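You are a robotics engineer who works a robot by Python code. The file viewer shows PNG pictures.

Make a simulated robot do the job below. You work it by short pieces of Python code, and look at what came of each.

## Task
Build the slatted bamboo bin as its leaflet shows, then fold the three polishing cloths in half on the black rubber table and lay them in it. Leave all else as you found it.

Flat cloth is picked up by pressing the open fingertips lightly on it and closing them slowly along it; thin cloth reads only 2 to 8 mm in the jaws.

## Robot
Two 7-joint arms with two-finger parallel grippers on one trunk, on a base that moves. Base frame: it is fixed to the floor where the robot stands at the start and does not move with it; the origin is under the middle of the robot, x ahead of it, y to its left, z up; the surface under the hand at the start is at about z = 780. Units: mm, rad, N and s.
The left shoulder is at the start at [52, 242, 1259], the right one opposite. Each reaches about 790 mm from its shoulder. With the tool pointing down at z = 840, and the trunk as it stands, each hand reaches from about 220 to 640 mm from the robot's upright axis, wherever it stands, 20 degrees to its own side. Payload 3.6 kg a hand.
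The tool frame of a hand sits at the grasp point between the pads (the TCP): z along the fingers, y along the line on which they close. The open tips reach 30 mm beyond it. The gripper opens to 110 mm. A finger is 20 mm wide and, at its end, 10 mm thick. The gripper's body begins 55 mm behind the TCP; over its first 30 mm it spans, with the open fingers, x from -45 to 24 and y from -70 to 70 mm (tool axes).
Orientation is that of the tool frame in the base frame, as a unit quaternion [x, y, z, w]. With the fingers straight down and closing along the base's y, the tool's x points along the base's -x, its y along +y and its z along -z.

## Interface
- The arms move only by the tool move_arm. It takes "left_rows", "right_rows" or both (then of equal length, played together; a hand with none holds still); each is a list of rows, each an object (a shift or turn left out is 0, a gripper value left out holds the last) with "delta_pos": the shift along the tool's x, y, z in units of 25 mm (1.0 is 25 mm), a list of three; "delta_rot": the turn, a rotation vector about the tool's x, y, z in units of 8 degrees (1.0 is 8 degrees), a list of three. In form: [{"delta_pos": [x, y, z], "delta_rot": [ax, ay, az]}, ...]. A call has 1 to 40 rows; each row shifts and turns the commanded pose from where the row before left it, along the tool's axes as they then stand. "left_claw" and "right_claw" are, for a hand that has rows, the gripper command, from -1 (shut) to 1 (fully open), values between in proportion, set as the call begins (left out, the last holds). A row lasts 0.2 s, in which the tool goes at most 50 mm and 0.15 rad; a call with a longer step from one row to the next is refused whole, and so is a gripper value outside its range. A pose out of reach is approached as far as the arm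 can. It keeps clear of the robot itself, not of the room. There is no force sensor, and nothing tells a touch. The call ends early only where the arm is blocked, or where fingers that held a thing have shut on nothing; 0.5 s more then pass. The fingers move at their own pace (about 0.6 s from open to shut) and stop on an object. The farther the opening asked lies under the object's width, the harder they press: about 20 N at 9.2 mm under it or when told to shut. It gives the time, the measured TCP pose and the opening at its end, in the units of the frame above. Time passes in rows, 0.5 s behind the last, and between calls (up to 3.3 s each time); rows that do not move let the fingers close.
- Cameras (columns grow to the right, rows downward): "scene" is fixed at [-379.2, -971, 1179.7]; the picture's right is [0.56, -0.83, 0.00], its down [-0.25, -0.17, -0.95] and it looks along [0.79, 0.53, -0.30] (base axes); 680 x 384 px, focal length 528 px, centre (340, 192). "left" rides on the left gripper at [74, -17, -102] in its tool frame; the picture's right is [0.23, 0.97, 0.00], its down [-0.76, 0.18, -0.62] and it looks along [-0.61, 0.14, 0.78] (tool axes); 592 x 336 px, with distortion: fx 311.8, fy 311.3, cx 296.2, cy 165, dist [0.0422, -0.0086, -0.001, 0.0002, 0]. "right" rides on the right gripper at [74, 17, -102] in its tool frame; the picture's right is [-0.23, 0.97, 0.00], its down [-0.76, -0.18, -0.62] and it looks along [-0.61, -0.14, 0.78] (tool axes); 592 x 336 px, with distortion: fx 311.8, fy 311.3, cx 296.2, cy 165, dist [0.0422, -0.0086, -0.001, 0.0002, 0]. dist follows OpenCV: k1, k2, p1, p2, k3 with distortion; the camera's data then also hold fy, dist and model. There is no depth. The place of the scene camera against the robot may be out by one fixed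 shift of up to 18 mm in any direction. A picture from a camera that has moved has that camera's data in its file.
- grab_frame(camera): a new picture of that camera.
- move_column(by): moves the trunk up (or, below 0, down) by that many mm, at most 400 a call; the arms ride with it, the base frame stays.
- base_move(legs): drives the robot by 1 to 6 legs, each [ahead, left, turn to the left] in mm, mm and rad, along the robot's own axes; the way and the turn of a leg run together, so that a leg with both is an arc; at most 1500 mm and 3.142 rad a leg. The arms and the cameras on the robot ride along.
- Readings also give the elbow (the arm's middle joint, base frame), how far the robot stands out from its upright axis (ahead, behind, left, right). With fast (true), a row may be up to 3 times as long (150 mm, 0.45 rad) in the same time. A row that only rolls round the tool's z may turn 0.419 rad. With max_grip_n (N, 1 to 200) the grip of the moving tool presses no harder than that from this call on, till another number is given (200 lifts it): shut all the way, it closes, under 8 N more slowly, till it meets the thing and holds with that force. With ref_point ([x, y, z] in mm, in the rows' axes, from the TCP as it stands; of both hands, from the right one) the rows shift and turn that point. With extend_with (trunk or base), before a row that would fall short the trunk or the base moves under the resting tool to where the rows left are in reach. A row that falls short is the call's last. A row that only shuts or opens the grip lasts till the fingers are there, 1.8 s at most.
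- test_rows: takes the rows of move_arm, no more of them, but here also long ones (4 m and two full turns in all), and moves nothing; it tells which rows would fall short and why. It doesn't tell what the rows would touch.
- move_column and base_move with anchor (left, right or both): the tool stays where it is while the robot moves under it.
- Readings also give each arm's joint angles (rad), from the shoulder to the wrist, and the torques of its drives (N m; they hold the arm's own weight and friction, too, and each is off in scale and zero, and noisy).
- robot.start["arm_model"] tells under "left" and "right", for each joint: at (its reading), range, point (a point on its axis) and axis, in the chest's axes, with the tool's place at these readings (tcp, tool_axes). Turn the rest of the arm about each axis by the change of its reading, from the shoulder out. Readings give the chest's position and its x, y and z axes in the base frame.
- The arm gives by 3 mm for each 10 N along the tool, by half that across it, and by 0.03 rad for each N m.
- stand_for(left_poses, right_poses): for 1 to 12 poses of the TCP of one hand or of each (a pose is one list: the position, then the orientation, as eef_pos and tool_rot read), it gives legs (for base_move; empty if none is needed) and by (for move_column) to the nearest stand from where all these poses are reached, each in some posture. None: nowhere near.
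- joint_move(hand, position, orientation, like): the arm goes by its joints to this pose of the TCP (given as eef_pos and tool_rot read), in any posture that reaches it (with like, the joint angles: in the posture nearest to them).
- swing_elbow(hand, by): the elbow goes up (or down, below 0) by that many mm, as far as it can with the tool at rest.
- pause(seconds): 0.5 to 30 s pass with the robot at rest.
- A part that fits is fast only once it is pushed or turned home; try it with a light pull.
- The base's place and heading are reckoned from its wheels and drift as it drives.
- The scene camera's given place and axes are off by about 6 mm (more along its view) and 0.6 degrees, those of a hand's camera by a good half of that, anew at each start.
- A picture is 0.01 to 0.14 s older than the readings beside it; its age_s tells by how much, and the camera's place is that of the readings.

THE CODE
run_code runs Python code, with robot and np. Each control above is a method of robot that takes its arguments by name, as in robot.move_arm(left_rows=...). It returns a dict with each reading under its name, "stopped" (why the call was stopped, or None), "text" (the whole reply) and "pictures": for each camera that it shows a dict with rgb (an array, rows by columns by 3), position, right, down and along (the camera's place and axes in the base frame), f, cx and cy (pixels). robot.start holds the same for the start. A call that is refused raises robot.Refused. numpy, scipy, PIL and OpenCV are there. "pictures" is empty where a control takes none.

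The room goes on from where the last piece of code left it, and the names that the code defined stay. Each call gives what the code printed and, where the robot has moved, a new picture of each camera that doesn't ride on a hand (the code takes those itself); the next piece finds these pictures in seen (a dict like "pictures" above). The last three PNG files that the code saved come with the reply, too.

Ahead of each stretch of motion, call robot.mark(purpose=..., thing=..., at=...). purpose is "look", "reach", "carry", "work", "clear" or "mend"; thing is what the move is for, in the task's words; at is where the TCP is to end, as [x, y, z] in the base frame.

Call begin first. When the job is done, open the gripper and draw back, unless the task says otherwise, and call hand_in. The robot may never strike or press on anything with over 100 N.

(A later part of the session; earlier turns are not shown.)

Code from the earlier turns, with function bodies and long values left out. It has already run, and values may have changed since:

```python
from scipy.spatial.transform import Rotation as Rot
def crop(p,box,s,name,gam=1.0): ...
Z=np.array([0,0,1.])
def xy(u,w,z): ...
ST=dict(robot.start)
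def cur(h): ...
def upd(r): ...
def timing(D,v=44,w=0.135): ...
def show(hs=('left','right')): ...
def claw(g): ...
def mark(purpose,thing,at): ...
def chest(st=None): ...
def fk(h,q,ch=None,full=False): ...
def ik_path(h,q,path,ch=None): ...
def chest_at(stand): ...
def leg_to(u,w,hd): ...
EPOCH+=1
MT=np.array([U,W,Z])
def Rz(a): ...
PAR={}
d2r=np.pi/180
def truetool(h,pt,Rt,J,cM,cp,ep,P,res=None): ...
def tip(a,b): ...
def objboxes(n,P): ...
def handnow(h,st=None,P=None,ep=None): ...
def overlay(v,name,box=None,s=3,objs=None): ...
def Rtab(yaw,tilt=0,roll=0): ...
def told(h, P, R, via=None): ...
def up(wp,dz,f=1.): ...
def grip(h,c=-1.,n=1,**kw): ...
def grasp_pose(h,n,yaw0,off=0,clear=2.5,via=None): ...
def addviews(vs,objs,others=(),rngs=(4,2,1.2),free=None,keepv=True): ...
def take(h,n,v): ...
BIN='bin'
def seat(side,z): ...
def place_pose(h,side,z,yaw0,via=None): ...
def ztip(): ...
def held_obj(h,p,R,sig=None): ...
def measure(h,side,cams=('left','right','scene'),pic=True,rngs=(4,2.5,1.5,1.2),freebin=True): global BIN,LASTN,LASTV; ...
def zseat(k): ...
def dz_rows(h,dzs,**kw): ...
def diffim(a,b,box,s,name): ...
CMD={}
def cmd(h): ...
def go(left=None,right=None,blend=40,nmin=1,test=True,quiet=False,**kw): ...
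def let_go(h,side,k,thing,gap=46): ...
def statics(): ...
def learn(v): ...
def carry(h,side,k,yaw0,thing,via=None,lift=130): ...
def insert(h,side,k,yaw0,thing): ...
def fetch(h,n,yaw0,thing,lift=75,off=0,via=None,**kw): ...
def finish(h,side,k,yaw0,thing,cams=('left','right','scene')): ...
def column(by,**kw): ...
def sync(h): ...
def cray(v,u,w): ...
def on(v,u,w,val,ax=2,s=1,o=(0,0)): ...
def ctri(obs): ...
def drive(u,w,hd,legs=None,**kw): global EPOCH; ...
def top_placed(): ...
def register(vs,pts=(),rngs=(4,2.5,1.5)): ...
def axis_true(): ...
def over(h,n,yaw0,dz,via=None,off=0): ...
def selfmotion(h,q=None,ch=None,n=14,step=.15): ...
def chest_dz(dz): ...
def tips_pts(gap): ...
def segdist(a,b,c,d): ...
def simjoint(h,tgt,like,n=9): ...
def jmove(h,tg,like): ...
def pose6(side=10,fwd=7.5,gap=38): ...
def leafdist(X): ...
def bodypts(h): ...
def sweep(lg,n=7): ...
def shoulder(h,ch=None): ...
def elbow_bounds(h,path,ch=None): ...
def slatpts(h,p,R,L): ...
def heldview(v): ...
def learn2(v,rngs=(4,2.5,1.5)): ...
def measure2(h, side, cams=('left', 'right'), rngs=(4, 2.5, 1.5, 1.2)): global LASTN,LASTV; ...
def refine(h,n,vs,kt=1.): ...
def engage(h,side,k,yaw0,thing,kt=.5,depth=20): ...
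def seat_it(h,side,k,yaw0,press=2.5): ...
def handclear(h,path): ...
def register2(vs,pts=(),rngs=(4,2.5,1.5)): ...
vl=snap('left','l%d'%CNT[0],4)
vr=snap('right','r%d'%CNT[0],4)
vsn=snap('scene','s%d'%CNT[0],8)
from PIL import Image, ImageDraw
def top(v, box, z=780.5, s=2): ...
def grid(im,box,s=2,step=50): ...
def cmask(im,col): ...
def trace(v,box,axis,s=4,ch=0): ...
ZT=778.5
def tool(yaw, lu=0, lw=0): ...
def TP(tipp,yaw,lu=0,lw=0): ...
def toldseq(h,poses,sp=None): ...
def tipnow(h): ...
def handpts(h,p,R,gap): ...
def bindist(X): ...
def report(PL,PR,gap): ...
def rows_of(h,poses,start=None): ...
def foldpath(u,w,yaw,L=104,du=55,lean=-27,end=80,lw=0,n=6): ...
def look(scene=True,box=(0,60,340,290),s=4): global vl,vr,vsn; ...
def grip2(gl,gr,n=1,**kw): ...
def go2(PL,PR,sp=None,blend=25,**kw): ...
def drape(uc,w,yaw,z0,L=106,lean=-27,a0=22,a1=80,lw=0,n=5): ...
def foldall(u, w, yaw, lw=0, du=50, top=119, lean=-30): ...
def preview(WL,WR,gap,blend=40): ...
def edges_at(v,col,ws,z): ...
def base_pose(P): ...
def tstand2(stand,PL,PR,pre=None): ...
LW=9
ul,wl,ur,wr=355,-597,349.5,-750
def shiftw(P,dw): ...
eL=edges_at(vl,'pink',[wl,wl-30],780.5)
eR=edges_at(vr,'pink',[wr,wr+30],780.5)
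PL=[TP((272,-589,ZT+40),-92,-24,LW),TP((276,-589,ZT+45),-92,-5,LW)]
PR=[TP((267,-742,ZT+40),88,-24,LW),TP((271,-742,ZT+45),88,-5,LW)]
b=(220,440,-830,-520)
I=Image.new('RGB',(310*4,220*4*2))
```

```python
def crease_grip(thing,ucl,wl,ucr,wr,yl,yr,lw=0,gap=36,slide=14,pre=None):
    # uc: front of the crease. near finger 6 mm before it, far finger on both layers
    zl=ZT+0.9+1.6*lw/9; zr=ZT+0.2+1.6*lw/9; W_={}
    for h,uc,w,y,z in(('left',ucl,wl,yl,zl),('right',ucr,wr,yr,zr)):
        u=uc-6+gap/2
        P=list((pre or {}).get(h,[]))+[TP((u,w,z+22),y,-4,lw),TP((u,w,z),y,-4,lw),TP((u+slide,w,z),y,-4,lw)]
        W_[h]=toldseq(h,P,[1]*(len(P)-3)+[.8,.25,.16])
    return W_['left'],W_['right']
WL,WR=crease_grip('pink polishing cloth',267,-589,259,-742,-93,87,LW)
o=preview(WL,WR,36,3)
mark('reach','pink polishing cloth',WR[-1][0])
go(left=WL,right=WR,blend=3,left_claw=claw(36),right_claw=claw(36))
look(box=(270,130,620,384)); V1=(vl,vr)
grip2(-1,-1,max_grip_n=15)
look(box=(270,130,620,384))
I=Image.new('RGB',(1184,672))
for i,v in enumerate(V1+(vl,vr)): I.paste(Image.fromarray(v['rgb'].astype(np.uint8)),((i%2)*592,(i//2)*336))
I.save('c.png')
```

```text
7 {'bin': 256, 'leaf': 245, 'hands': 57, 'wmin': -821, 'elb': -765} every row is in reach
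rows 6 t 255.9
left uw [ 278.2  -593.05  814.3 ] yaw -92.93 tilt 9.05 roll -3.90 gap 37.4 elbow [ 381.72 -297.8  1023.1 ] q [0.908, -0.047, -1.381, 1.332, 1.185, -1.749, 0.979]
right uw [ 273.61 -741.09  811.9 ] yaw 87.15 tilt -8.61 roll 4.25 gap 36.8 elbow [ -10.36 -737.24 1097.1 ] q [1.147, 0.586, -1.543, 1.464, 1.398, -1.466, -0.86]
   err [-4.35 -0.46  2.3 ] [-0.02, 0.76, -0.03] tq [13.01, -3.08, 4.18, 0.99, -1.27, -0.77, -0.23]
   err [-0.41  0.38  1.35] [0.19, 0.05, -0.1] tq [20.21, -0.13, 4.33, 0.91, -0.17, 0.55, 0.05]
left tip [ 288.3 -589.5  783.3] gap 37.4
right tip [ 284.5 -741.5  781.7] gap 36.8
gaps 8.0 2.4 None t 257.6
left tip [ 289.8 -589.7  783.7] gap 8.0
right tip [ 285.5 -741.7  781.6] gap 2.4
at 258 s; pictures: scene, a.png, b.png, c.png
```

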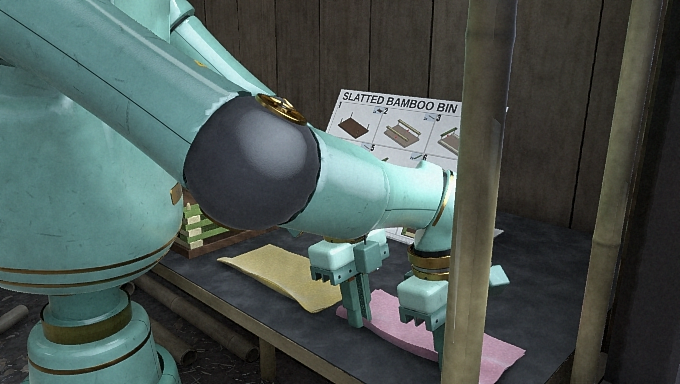

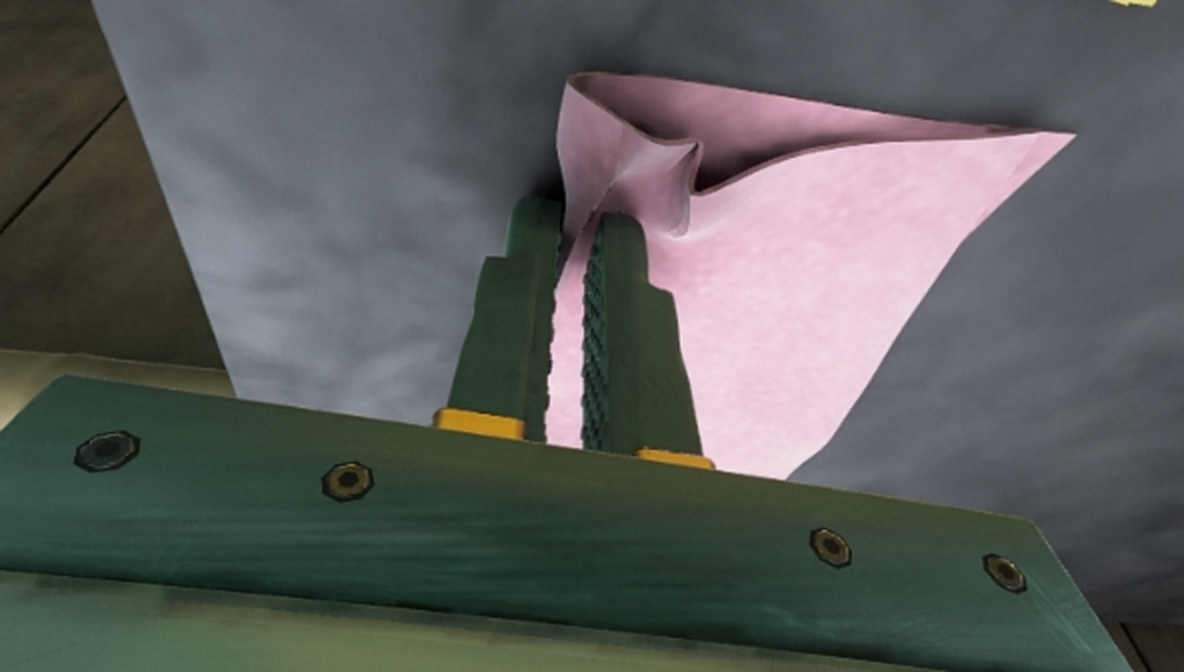

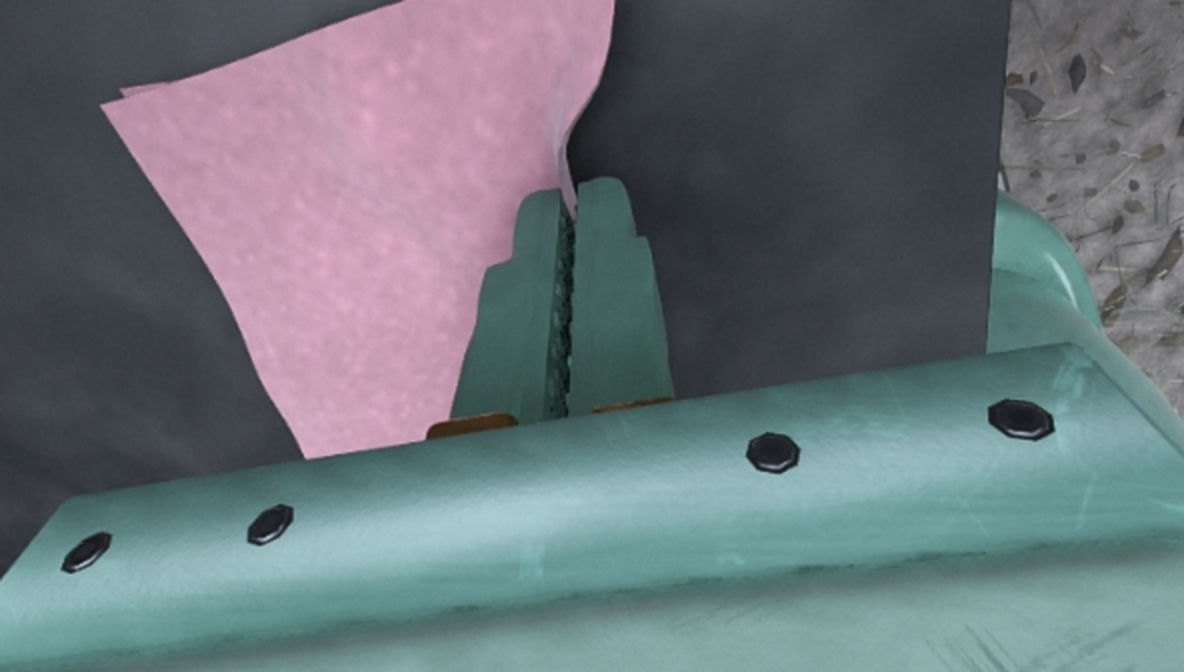

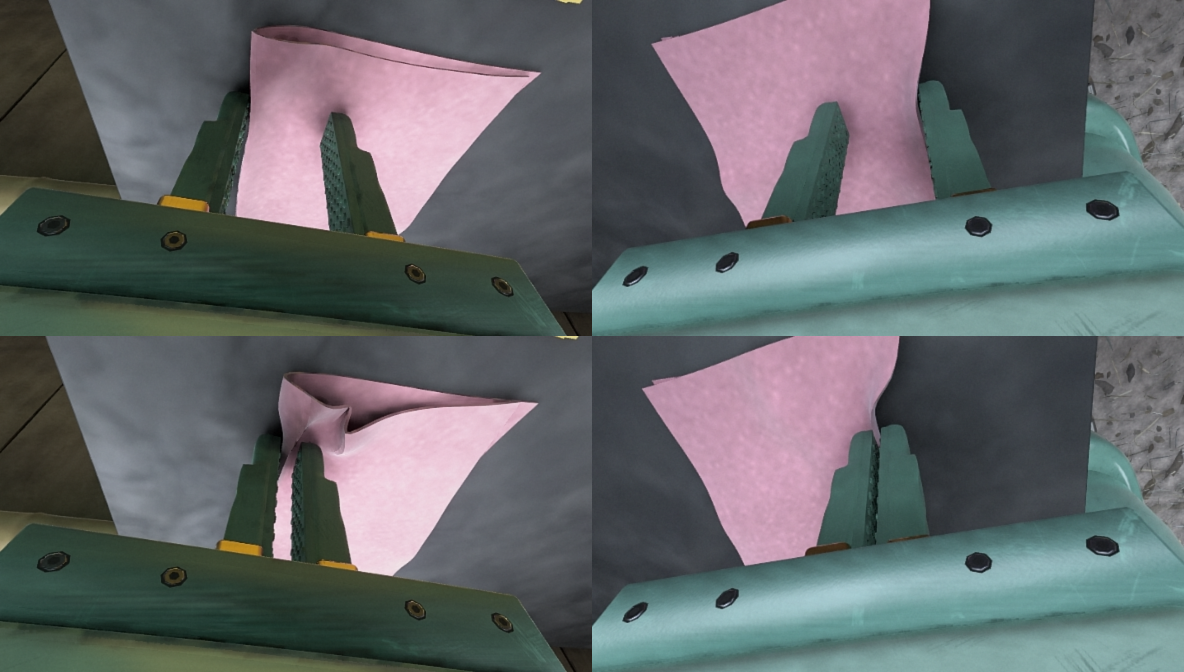

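```python
def toldpath(h,poses):
    ch=chest(); Q=ik_path(h,ST[h+'_joint angles'],[cur(h)]+[(MT.T@(P+MT@cur(h)[0]-handnow(h)[0]),Rot.from_matrix(MT.T@R)) for P,R in poses])[1:]; out=[]
    for (P,R),q in zip(poses,Q):
        J=fk(h,q[0],ch,True)[2]; J=np.vstack([MT@J[:3],MT@J[3:]]); p=P.copy(); Rt=R.copy()
        for i in range(3):
            a,b=truetool(h,p,Rt,J,MT@ch[1].as_matrix(),MT@ch[0],EPOCH,PAR); p=p+P-a; Rt=R@b.T@Rt
        out.append((MT.T@p,Rot.from_matrix(MT.T@Rt)))
    return out
def pairnow():
    a,b=tipnow('left'),tipnow('right'); d=a-b; rot=np.degrees(np.arctan2(-d[0],d[1])); m=(a+b)/2
    z=(handnow('left')[1][:,2]+handnow('right')[1][:,2])/2; z=Rz(-rot*d2r)@z
    return np.array([*m,rot,np.degrees(np.arctan2(-z[0],-z[2])),np.degrees(np.arcsin(-z[1])),np.linalg.norm(d[:2])])
def pairposes(k):
    Q=Rz(k[3]*d2r); out=[]
    for s,y in((1,-90),(-1,90)):
        R=Q@tool(y,k[4],k[5]); out.append((k[:3]+Q@[0,s*k[6]/2,0]-30*R[:,2],R))
    return out
def pairplan(keys,blend=30,v=40):
    # keys: (u,w,z of the fingertips' midpoint, turn, lean u, lean w, spacing, speed)
    K=[np.r_[pairnow(),1.]]+[np.array(k,float) for k in keys]; S=np.array([1,1,1,5.6,5.6,5.6,1]); n=len(K)
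    L=[max(np.linalg.norm((K[i+1]-K[i])[:3]),np.linalg.norm(((K[i+1]-K[i])[:7]*S)[3:]),1e-6) for i in range(n-1)]
    bl=[0]+[min(blend,.45*L[i-1],.45*L[i]) for i in range(1,n-1)]+[0]; D=[]
    for i in range(n-1):
        f=lambda j,t:K[j][:7]+(K[j+1]-K[j])[:7]*t
        for t in np.linspace(bl[i]/L[i],1-bl[i+1]/L[i],max(3,int(L[i]/3))): D.append((f(i,t),K[i+1][7]))
        if i<n-2:
            a,b,c=f(i,1-bl[i+1]/L[i]),K[i+1][:7],f(i+1,bl[i+1]/L[i+1])
            for t in np.linspace(0,1,14)[1:-1]: D.append(((1-t)**2*a+2*t*(1-t)*b+t*t*c,K[i+1][7]+(K[i+2][7]-K[i+1][7])*t))
    PP=[pairposes(k) for k,_ in D]
    ts=[timing([(p[j][0],Rot.from_matrix(p[j][1]),d[1]) for p,d in zip(PP,D)],v=v) for j in(0,1)]
    t=np.r_[0,np.cumsum(np.maximum(np.diff(ts[0]),np.diff(ts[1])))]; m=int(np.ceil(t[-1])); A=np.array([d[0] for d in D])
    ks=np.array([np.interp(np.linspace(0,t[-1],m+1)[1:],t,A[:,j]) for j in range(7)]).T
    PL,PR=zip(*[pairposes(k) for k in ks]); TL,TR=toldpath('left',PL),toldpath('right',PR)
    from scipy.spatial import cKDTree
    gp=max(ST['left_finger_gap'],ST['right_finger_gap']); HA=[handpts('left',*a,gp) for a in PL];HB=[handpts('right',*a,gp) for a in PR]
    o=dict(bin=min(bindist(X) for X in HA+HB),leaf=min(leafdist(X) for X in HA+HB),hands=min(cKDTree(a).query(b)[0].min() for a,b in zip(HA,HB)),wmin=min(b[:,1].min() for b in HB),elb=elbow_bounds('right',TR)[0][1])
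    rows=dict(left_rows=rows_of('left',TL),right_rows=rows_of('right',TR)); txt=robot.test_rows(**rows)['text']
    print(m,'rows',{k:round(float(x)) for k,x in o.items()},txt)
    return dict(rows=rows,TL=TL,TR=TR,ks=ks,ok='every row is in reach' in txt,**o)
def pairgo(pl,**kw):
    assert pl['ok']
    r=upd(robot.move_arm(**pl['rows'],**kw))
    CMD['left'],CMD['right']=(None,None) if r['stopped'] else (pl['TL'][-1],pl['TR'][-1])
    print('t',ST['time_s'],r['stopped'],'pair',pairnow().round(1)); show()
    if r['stopped']: raise RuntimeError(r['stopped'])
k0=pairnow(); print(k0)
pl=pairplan([(k0[0]+8,k0[1],ZT+40,k0[3],-2,9,k0[6],.5),(k0[0]+45,k0[1]+10,ZT+110,k0[3],0,5,k0[6],.6),(k0[0]+45,k0[1]+35,ZT+152,k0[3]-4,0,2,k0[6],.7)])
assert pl['wmin']>-830 and pl['elb']>-783
mark('carry','pink polishing cloth',xy(320,-103,845))
pairgo(pl)
look(box=(270,100,620,384))
```

```text
[ 287.63 -665.73  782.66   -1.63   -4.14    8.92  152.07]
8 rows {'bin': 260, 'leaf': 250, 'hands': 56, 'wmin': -821, 'elb': -753} every row is in reach
t 260.2 None pair [ 332.6 -630.9  930.6   -5.5    0.     2.   151.6]
left uw [ 331.31 -562.57  961.8 ] yaw -95.60 tilt 2.34 roll -0.22 gap 2.4 elbow [ 457.7  -299.68 1101.9 ] q [1.213, 0.113, -1.288, 1.609, 1.854, -2.187, 1.22]
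right uw [ 316.31 -710.16  961.8 ] yaw 84.66 tilt -1.99 roll -0.24 gap 2.1 elbow [  32.4  -750.47 1172.8 ] q [1.449, 0.518, -1.501, 1.531, 1.934, -1.862, -0.623]
left tip [ 339.9 -555.4  930. ] gap 2.4
right tip [ 325.3 -706.3  931.2] gap 2.1
at 260 s; pictures: scene, a.png, b.png, c.png
```

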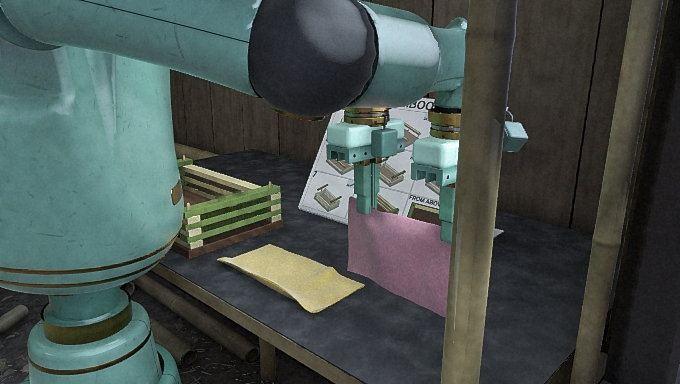

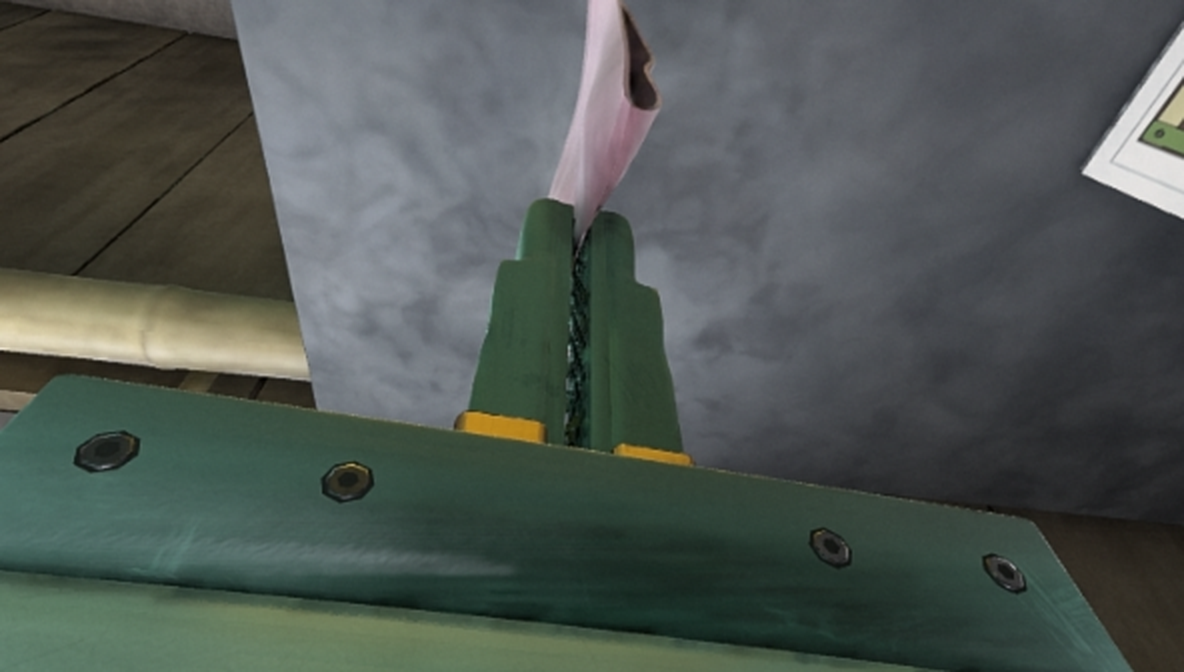

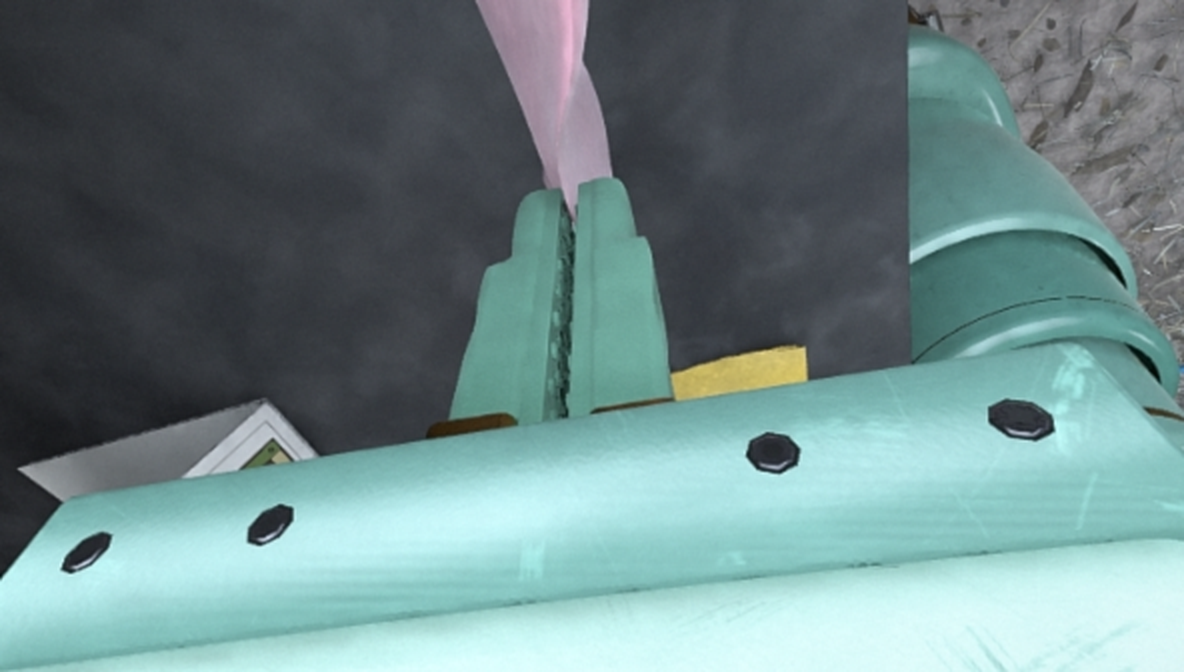

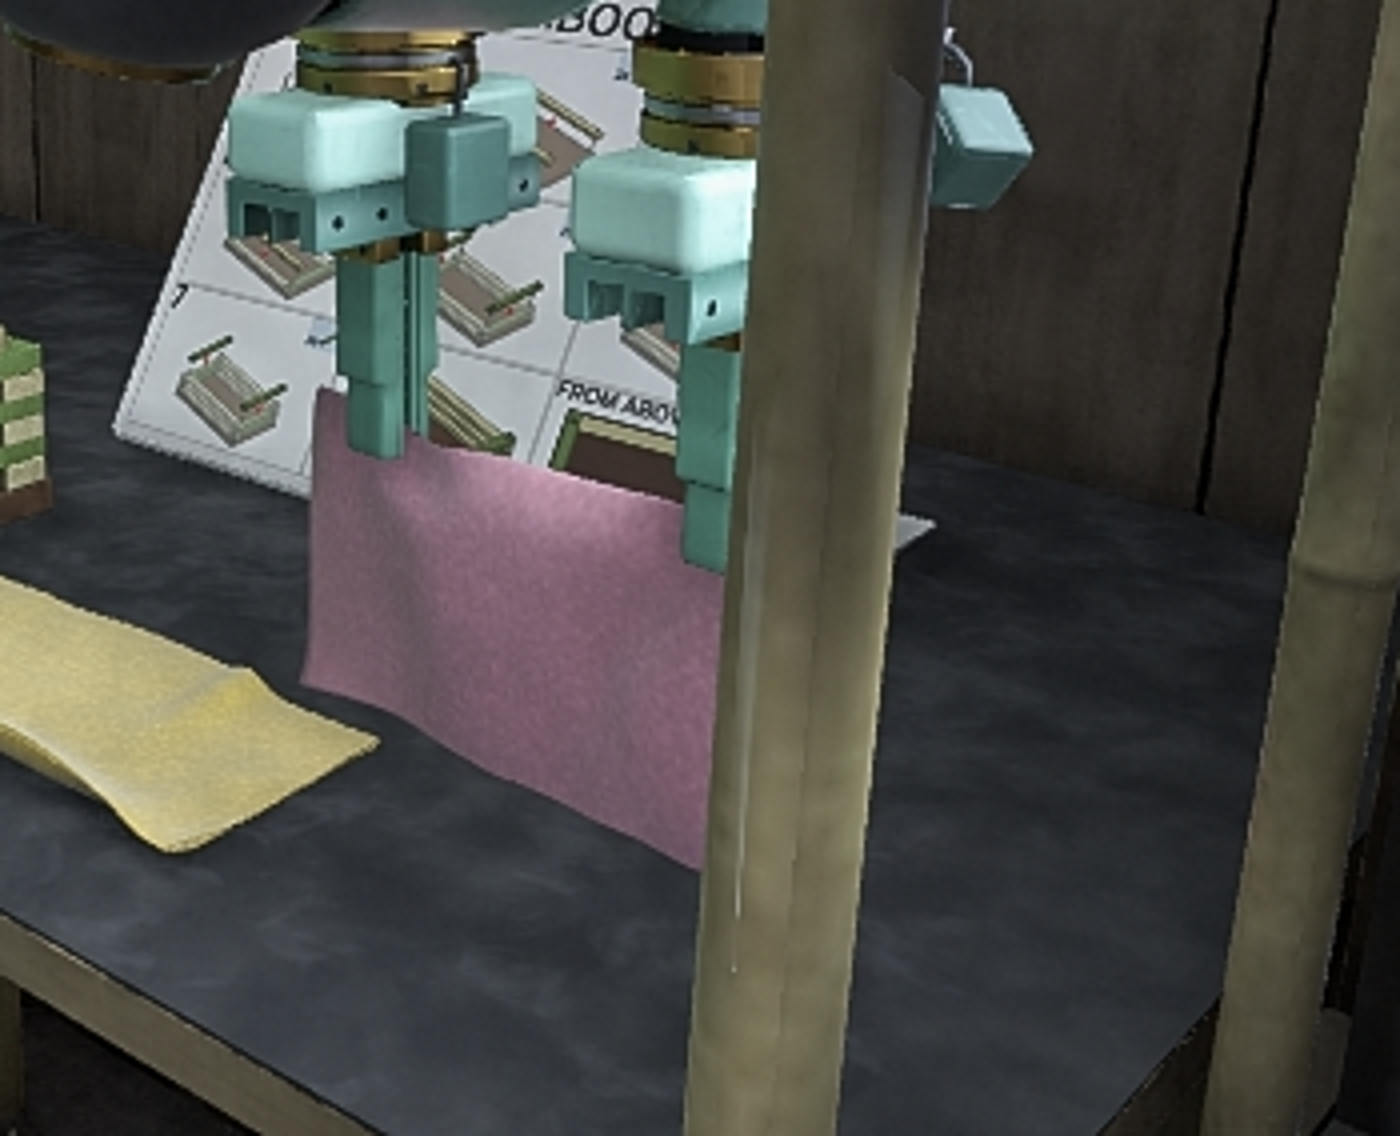

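```python
for px,py,u in[(305,683,344),(390,715,340),(500,777,333),(700,870,325),(320,390,346),(560,470,332)]:
    print(on(vsn,px,py,u,ax=0,s=4,o=(270,100)).round())
def binkeys(wm,sp,zf,hang=106,uf=416,lean=-24,zt=1008):
    # over the bin, edges down near the far wall, then laid over toward the front
    K=[(uf+2,wm,zt,0,0,0,sp,1),(uf,wm,zf+hang+8,0,0,0,sp,.6)]
    for a,L in zip((22,37,52,67,80),(hang-8,hang-5,hang-3,hang-2,hang-3)):
        K.append((uf+8-L*np.sin(a*d2r),wm,zf+1+hang*np.cos(a*d2r),0,lean*a/80,0,sp,.5))
    return K
K=binkeys(-27,152,797); PL,PR=zip(*[pairposes(np.array(k[:7],float)) for k in K]); report(PL,PR,22)
K2=[(300,-395,ZT+130,0,0,0,166),(283,-395,ZT+3,-2,-4,0,166),(330,-395,1000,0,0,0,166),(400,-200,1008,0,0,0,166)]
QL,QR=zip(*[pairposes(np.array(k,float)) for k in K2])
for st in[(-70,-215,0,-23),(-55,-215,0,-23),(-55,-225,4,-23),(-45,-205,-3,-23)]:
    ch=chest_at(st); a=elbow_bounds('right',[base_pose(p) for p in PR+QR],ch); b=elbow_bounds('left',[base_pose(p) for p in PL+QL],ch)
    print(st,a[0][1],a[2:],b[2:],tstand2(st,PL+PL[:1]+QL,PR+PR[:1]+QR))
```

```text
[ 344. -509.  819.]
[ 340. -556.  823.]
[ 333. -614.  821.]
[ 325. -703.  823.]
[ 346. -513.  941.]
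[ 332. -634.  944.]
[ 418.   49. 1008.] [ 418. -103. 1008.] bin 146 150 leaf 226 hands 58 low 1007 wmin -203
[416.  49. 911.] [ 416. -103.  911.] bin 54 54 leaf 180 hands 58 low 910 wmin -203
[387.  49. 896.] [ 387. -103.  896.] bin 49 49 leaf 199 hands 58 low 893 wmin -203
[363.  49. 883.] [ 363. -103.  883.] bin 59 59 leaf 214 hands 58 low 877 wmin -203
[343.  49. 863.] [ 343. -103.  863.] bin 45 45 leaf 224 hands 58 low 856 wmin -203
[328.  49. 839.] [ 328. -103.  839.] bin 22 22 leaf 231 hands 58 low 831 wmin -203
[323.  49. 816.] [ 323. -103.  816.] bin 7 7 leaf 232 hands 58 low 806 wmin -203
(-70, -215, 0, -23) -717.0 (337, 569) (332, 504) every row is in reach
(-55, -215, 0, -23) -722.0 (323, 558) (320, 495) every row is in reach
(-55, -225, 4, -23) -729.0 (307, 549) (334, 500) every row is in reach
(-45, -205, -3, -23) -717.0 (326, 555) (301, 488) every row is in reach
at 261 s; pictures: scene
```

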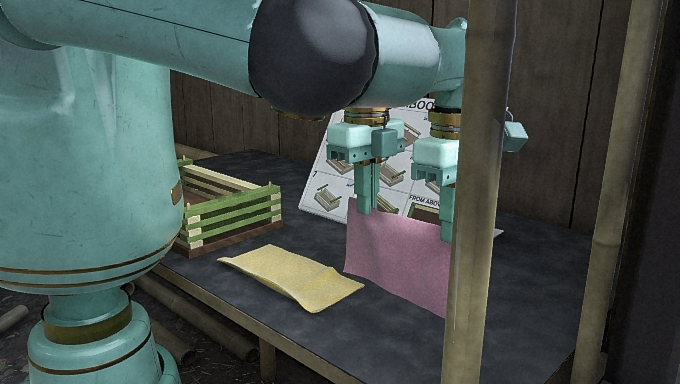

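```python
def binkeys(wm,sp,zf,hang=109,sg=-1,lean=17,zt=1006,ut=None):
    # sg=-1: edges go down at the far wall and the crease ends at the front; +1 the other way round
    c=353.3; X=lambda u:c-sg*(u-c); dz=zf-797; dh=hang-109
    K=[(X(392),wm,zt,0,0,0,sp,1),(X(398),wm,950+dz+dh,0,0,0,sp,.7),(X(425),wm,917+dz+dh,0,0,0,sp,.4)]
    for u,z,f in((408,898,.2),(385,884,.4),(360,866,.6),(337,845,.8),(318,821,1)):
        K.append((X(u-dh*f*.8),wm,z+dz+dh*(1-f),0,sg*lean*f,0,sp,.45))
    return K
def pp(K): return [list(x) for x in zip(*[pairposes(np.array(k[:7],float)) for k in K])]
PL,PR=pp(binkeys(-27,152,797)); report(PL,PR,18)
QL,QR=pp([(330,-27,920,0,0,0,152),(300,-395,ZT+130,0,0,0,166),(283,-395,ZT+3,-2,-4,0,166),(325,-395,900,0,0,0,166),(335,-380,1006,0,0,0,166)]+[k[:7] for k in binkeys(-32,166,802,sg=1)])
for st in[(-15,-205,0,-23),(-25,-200,0,-23),(-25,-195,3,-23),(-35,-190,3,-23)]:
    ch=chest_at(st); a=elbow_bounds('right',[base_pose(p) for p in PR+QR],ch); b=elbow_bounds('left',[base_pose(p) for p in PL+QL],ch)
    print(st,a[0][1],a[2:],b[2:],tstand2(st,PL+QL,PR+QR))
k0=pairnow(); pl=pairplan([(k0[0]-5,k0[1]+15,1006,k0[3]-3,0,0,k0[6],.8)])
assert pl['wmin']>-830 and pl['elb']>-783
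mark('carry','pink polishing cloth',xy(318,-103,850)); pairgo(pl)
e=PAR['ep%d'%EPOCH]; lg=leg_to(-25-e[0],-197-e[1],2-np.degrees(e[2])); print(lg); sweep(lg,6)
```

```text
[ 392.   49. 1006.] [ 392. -103. 1006.] bin 148 150 leaf 249 hands 58 low 1005 wmin -203
[398.  49. 950.] [ 398. -103.  950.] bin 94 94 leaf 216 hands 58 low 949 wmin -203
[425.  49. 917.] [ 425. -103.  917.] bin 60 60 leaf 177 hands 58 low 916 wmin -203
[408.  49. 898.] [ 408. -103.  898.] bin 42 42 leaf 183 hands 58 low 896 wmin -203
[385.  49. 884.] [ 385. -103.  884.] bin 42 42 leaf 197 hands 58 low 881 wmin -203
[360.  49. 866.] [ 360. -103.  866.] bin 57 57 leaf 210 hands 58 low 861 wmin -203
[337.  49. 845.] [ 337. -103.  845.] bin 38 38 leaf 225 hands 58 low 839 wmin -203
[318.  49. 821.] [ 318. -103.  821.] bin 11 11 leaf 238 hands 58 low 814 wmin -203
(-15, -205, 0, -23) -727.0 (286, 568) (263, 482) every row is in reach
(-25, -200, 0, -23) -722.0 (296, 572) (272, 490) every row is in reach
(-25, -195, 3, -23) -720.0 (286, 559) (284, 502) every row is in reach
(-35, -190, 3, -23) -715.0 (296, 563) (293, 511) every row is in reach
4 rows {'bin': 310, 'leaf': 275, 'hands': 58, 'wmin': -798, 'elb': -760} every row is in reach
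t 262.5 None pair [ 327.2 -616.  1006.5   -8.4   -0.     0.1  152. ]
left uw [ 329.2  -548.93 1037.9 ] yaw -98.30 tilt 0.36 roll -0.30 gap 2.4 elbow [ 478.37 -308.49 1164.  ] q [1.419, 0.136, -1.307, 1.684, 2.161, -2.288, 1.347]
right uw [ 306.97 -696.28 1037.4 ] yaw 81.95 tilt -0.28 roll -0.20 gap 2.1 elbow [  25.79 -759.65 1220.  ] q [1.611, 0.559, -1.506, 1.635, 2.157, -1.967, -0.459]
[-87.9825808236696, 17.097262123756146, 0.7798036801170083]
axis [  40. -249.] l.tip [ 329. -549. 1008.] d328 l.elbow [ 478. -309. 1164.] d272 r.tip [ 307. -697. 1008.] d370 r.elbow [  25. -760. 1220.] d722
axis [  28. -235.] l.tip [ 360. -487. 1008.] d299 l.elbow [ 470. -226. 1164.] d277 r.tip [ 361. -636. 1008.] d307 r.elbow [  93. -742. 1220.] d661
axis [  14. -224.] l.tip [ 382. -421. 1008.] d280 l.elbow [ 450. -146. 1164.] d293 r.tip [ 406. -568. 1008.] d262 r.elbow [ 157. -714. 1220.] d600
axis [  -1. -215.] l.tip [ 392. -352. 1008.] d269 l.elbow [ 417.  -70. 1164.] d330 r.tip [ 439. -494. 1008.] d231 r.elbow [ 217. -677. 1220.] d542
axis [ -17. -208.] l.tip [ 392. -282. 1008.] d267 l.elbow [ 373.    0. 1164.] d389 r.tip [ 461. -415. 1008.] d211 r.elbow [ 269. -631. 1220.] d490
axis [ -35. -203.] l.tip [ 382. -214. 1008.] d275 l.elbow [ 319.   62. 1164.] d458 r.tip [ 470. -334. 1008.] d202 r.elbow [ 314. -577. 1220.] d447
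at 262 s; pictures: scene
```

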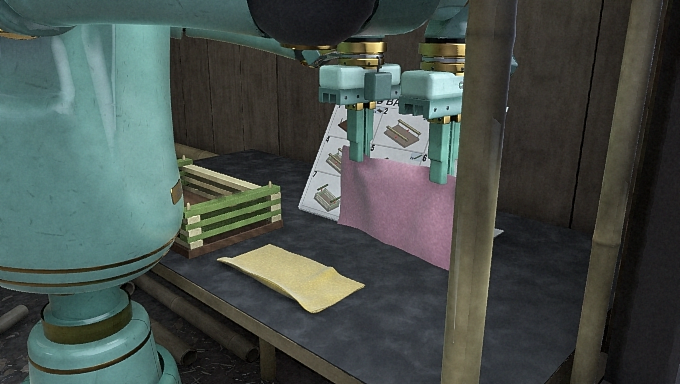

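```python
mark('carry','pink polishing cloth',xy(318,-103,850))
drive(-25,-197,2)
look(box=(120,60,460,350))
overlay(vl,'a.png',(0,0,592,336),2,[BIN]); overlay(vr,'b.png',(0,0,592,336),2,[BIN])
```

```text
[[-87.98  17.1    0.78]]
None
base uw [ -35.59 -207.46] hd 3.59 chest [   3.13 -202.61 1238.1 ] pitch 6.1 out [560.0, 320.0, 310.0, 450.0] travel [-352.0, 412.0]
left uw [ 382.66 -201.01 1037.8 ] yaw -51.98 tilt 0.34 roll -0.33 gap 2.4 elbow [ 311.26   72.8  1163.8 ] q [1.419, 0.136, -1.306, 1.682, 2.159, -2.288, 1.346]
right uw [ 473.32 -317.92 1037.3 ] yaw 128.18 tilt -0.27 roll -0.24 gap 2.1 elbow [ 324.49 -565.5  1220.  ] q [1.611, 0.557, -1.506, 1.634, 2.157, -1.965, -0.457]
left tip [ 390.5 -194.  1005.9] gap 2.4
right tip [ 483.5 -313.  1006.8] gap 2.1
at 265 s; pictures: scene, c.png, a.png, b.png
```

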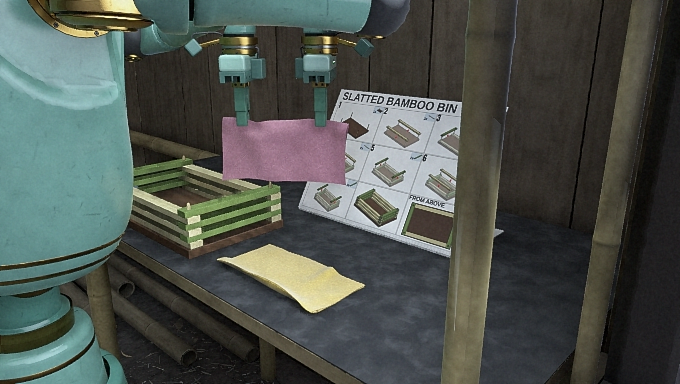

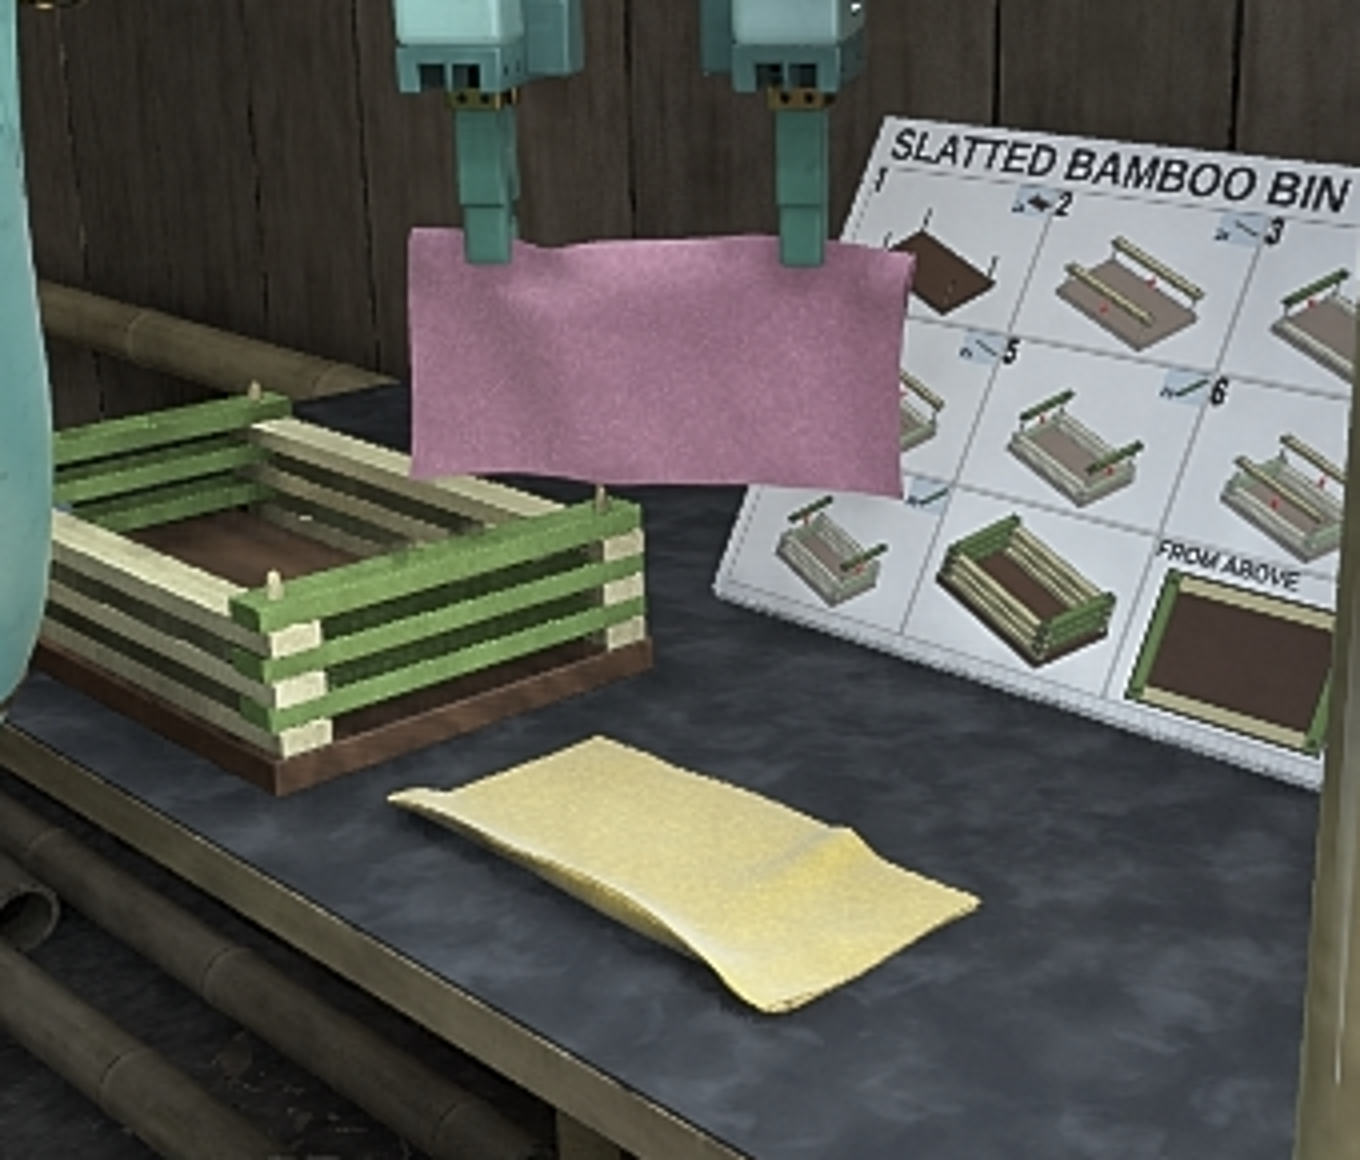

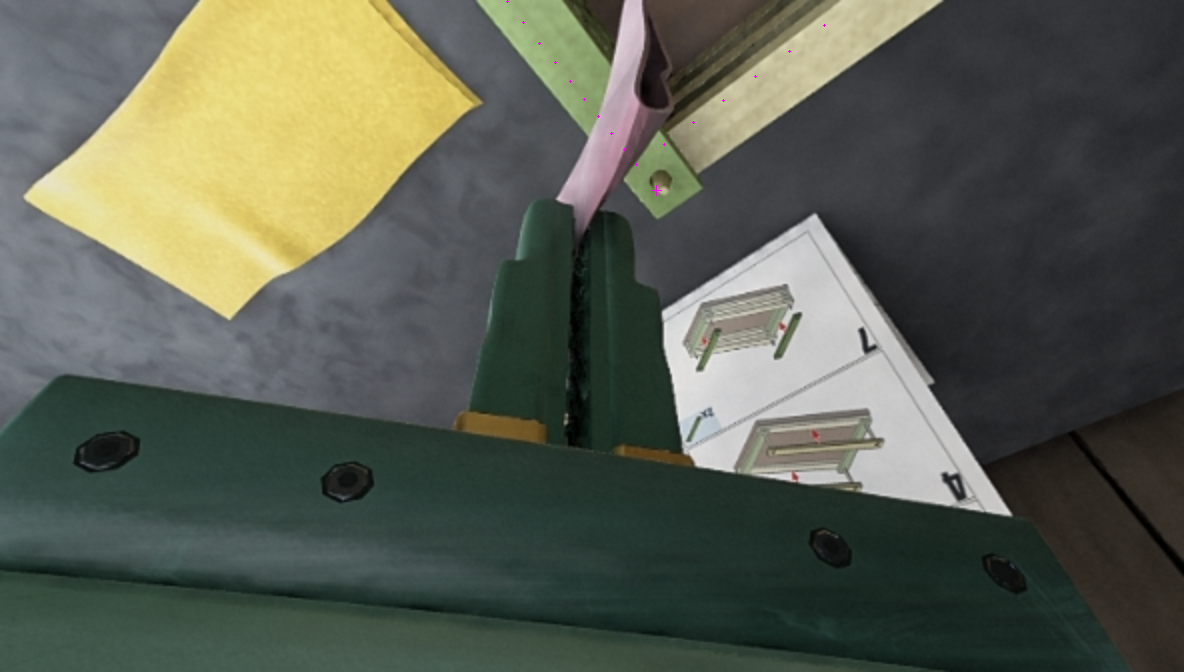

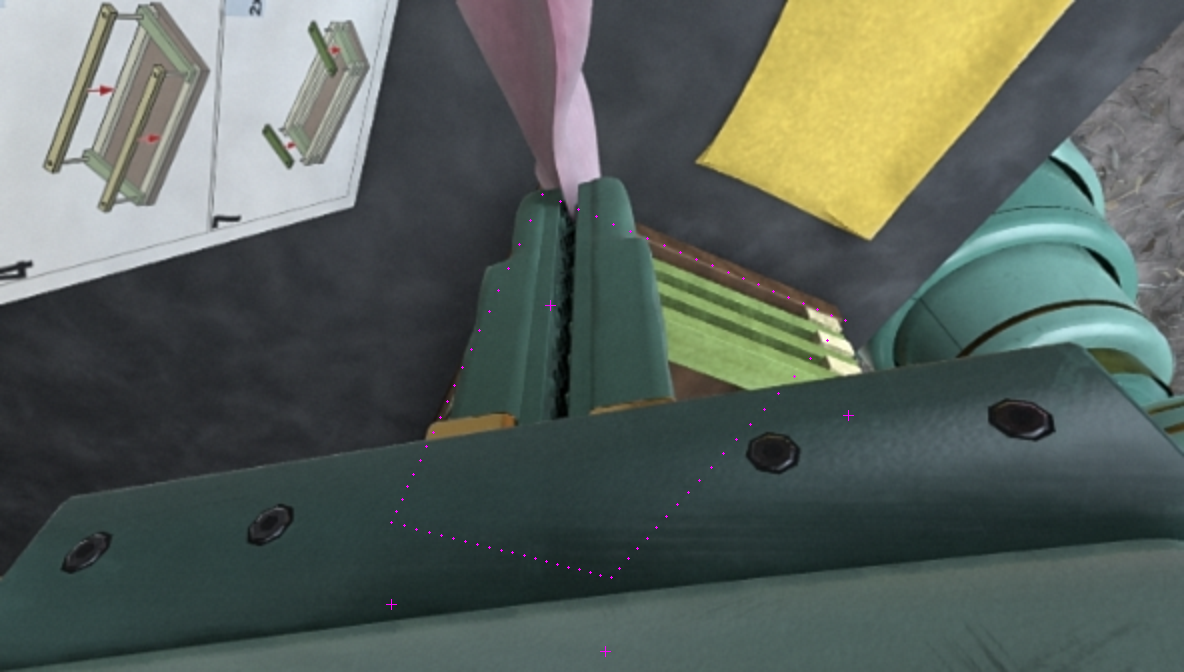

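```python
register2([vl,vr],[(vl,BIN,tip(1,-1),663,191,2)],rngs=(3,2,1.5)); print(axis_true())
k0=pairnow(); print(k0)
K=binkeys(-25,152,797)
pl=pairplan([(400,-110,1008,8,0,0,152,1)]+K[:3],blend=35)
print(pl['ks'].round())
mark('carry','pink polishing cloth',xy(318,-101,850)); pairgo(pl)
look(box=(80,60,420,290))
```

```text
epoch [7.86 5.31 0.04] [0.95 1.34 0.16] bin [353.12 -32.19   0.19]
l140 113 med 0.11 [-0.01 -0.14  0.08 -0.01  0.    0.  ]
r140 10 med 0.09 [ 0.    0.14  0.08  0.01  0.01 -0.01]
(array([ -27.72, -202.17]), np.float64(3.620042504966372))
[ 435.13 -255.37 1006.34   37.92   -0.03    0.12  150.73]
12 rows {'bin': 60, 'leaf': 181, 'hands': 57, 'wmin': -401, 'elb': -558} every row is in reach
[[ 431. -240. 1007.   35.   -0.    0.  151.]
 [ 424. -210. 1007.   29.   -0.    0.  151.]
 [ 416. -176. 1007.   22.   -0.    0.  151.]
 [ 408. -142. 1008.   15.   -0.    0.  152.]
 [ 401. -106. 1008.    8.   -0.    0.  152.]
 [ 396.  -69. 1007.    4.    0.    0.  152.]
 [ 393.  -34. 1002.    1.    0.    0.  152.]
 [ 395.  -25.  976.    0.    0.    0.  152.]
 [ 400.  -25.  953.    0.    0.    0.  152.]
 [ 409.  -25.  937.    0.    0.    0.  152.]
 [ 418.  -25.  925.    0.    0.    0.  152.]
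 [ 425.  -25.  917.    0.    0.    0.  152.]]
t 269.6 None pair [425.4 -25.4 916.5   0.1   0.   -0.1 151.9]
left uw [419.2   46.22 948.5 ] yaw -89.88 tilt -0.19 roll -0.31 gap 2.4 elbow [ 199.79  223.82 1072.  ] q [0.92, 0.653, -0.846, 1.787, 1.902, -2.36, 0.086]
right uw [ 416.54 -104.95  947.4 ] yaw 90.53 tilt -0.16 roll 0.01 gap 2.1 elbow [ 341.04 -379.35 1191.  ] q [1.541, -0.052, -1.723, 1.274, 1.988, -1.672, 0.332]
left tip [425.3  50.6 916.5] gap 2.4
right tip [ 425.6 -101.4  916.5] gap 2.1
at 270 s; pictures: scene, a.png, b.png, c.png
```

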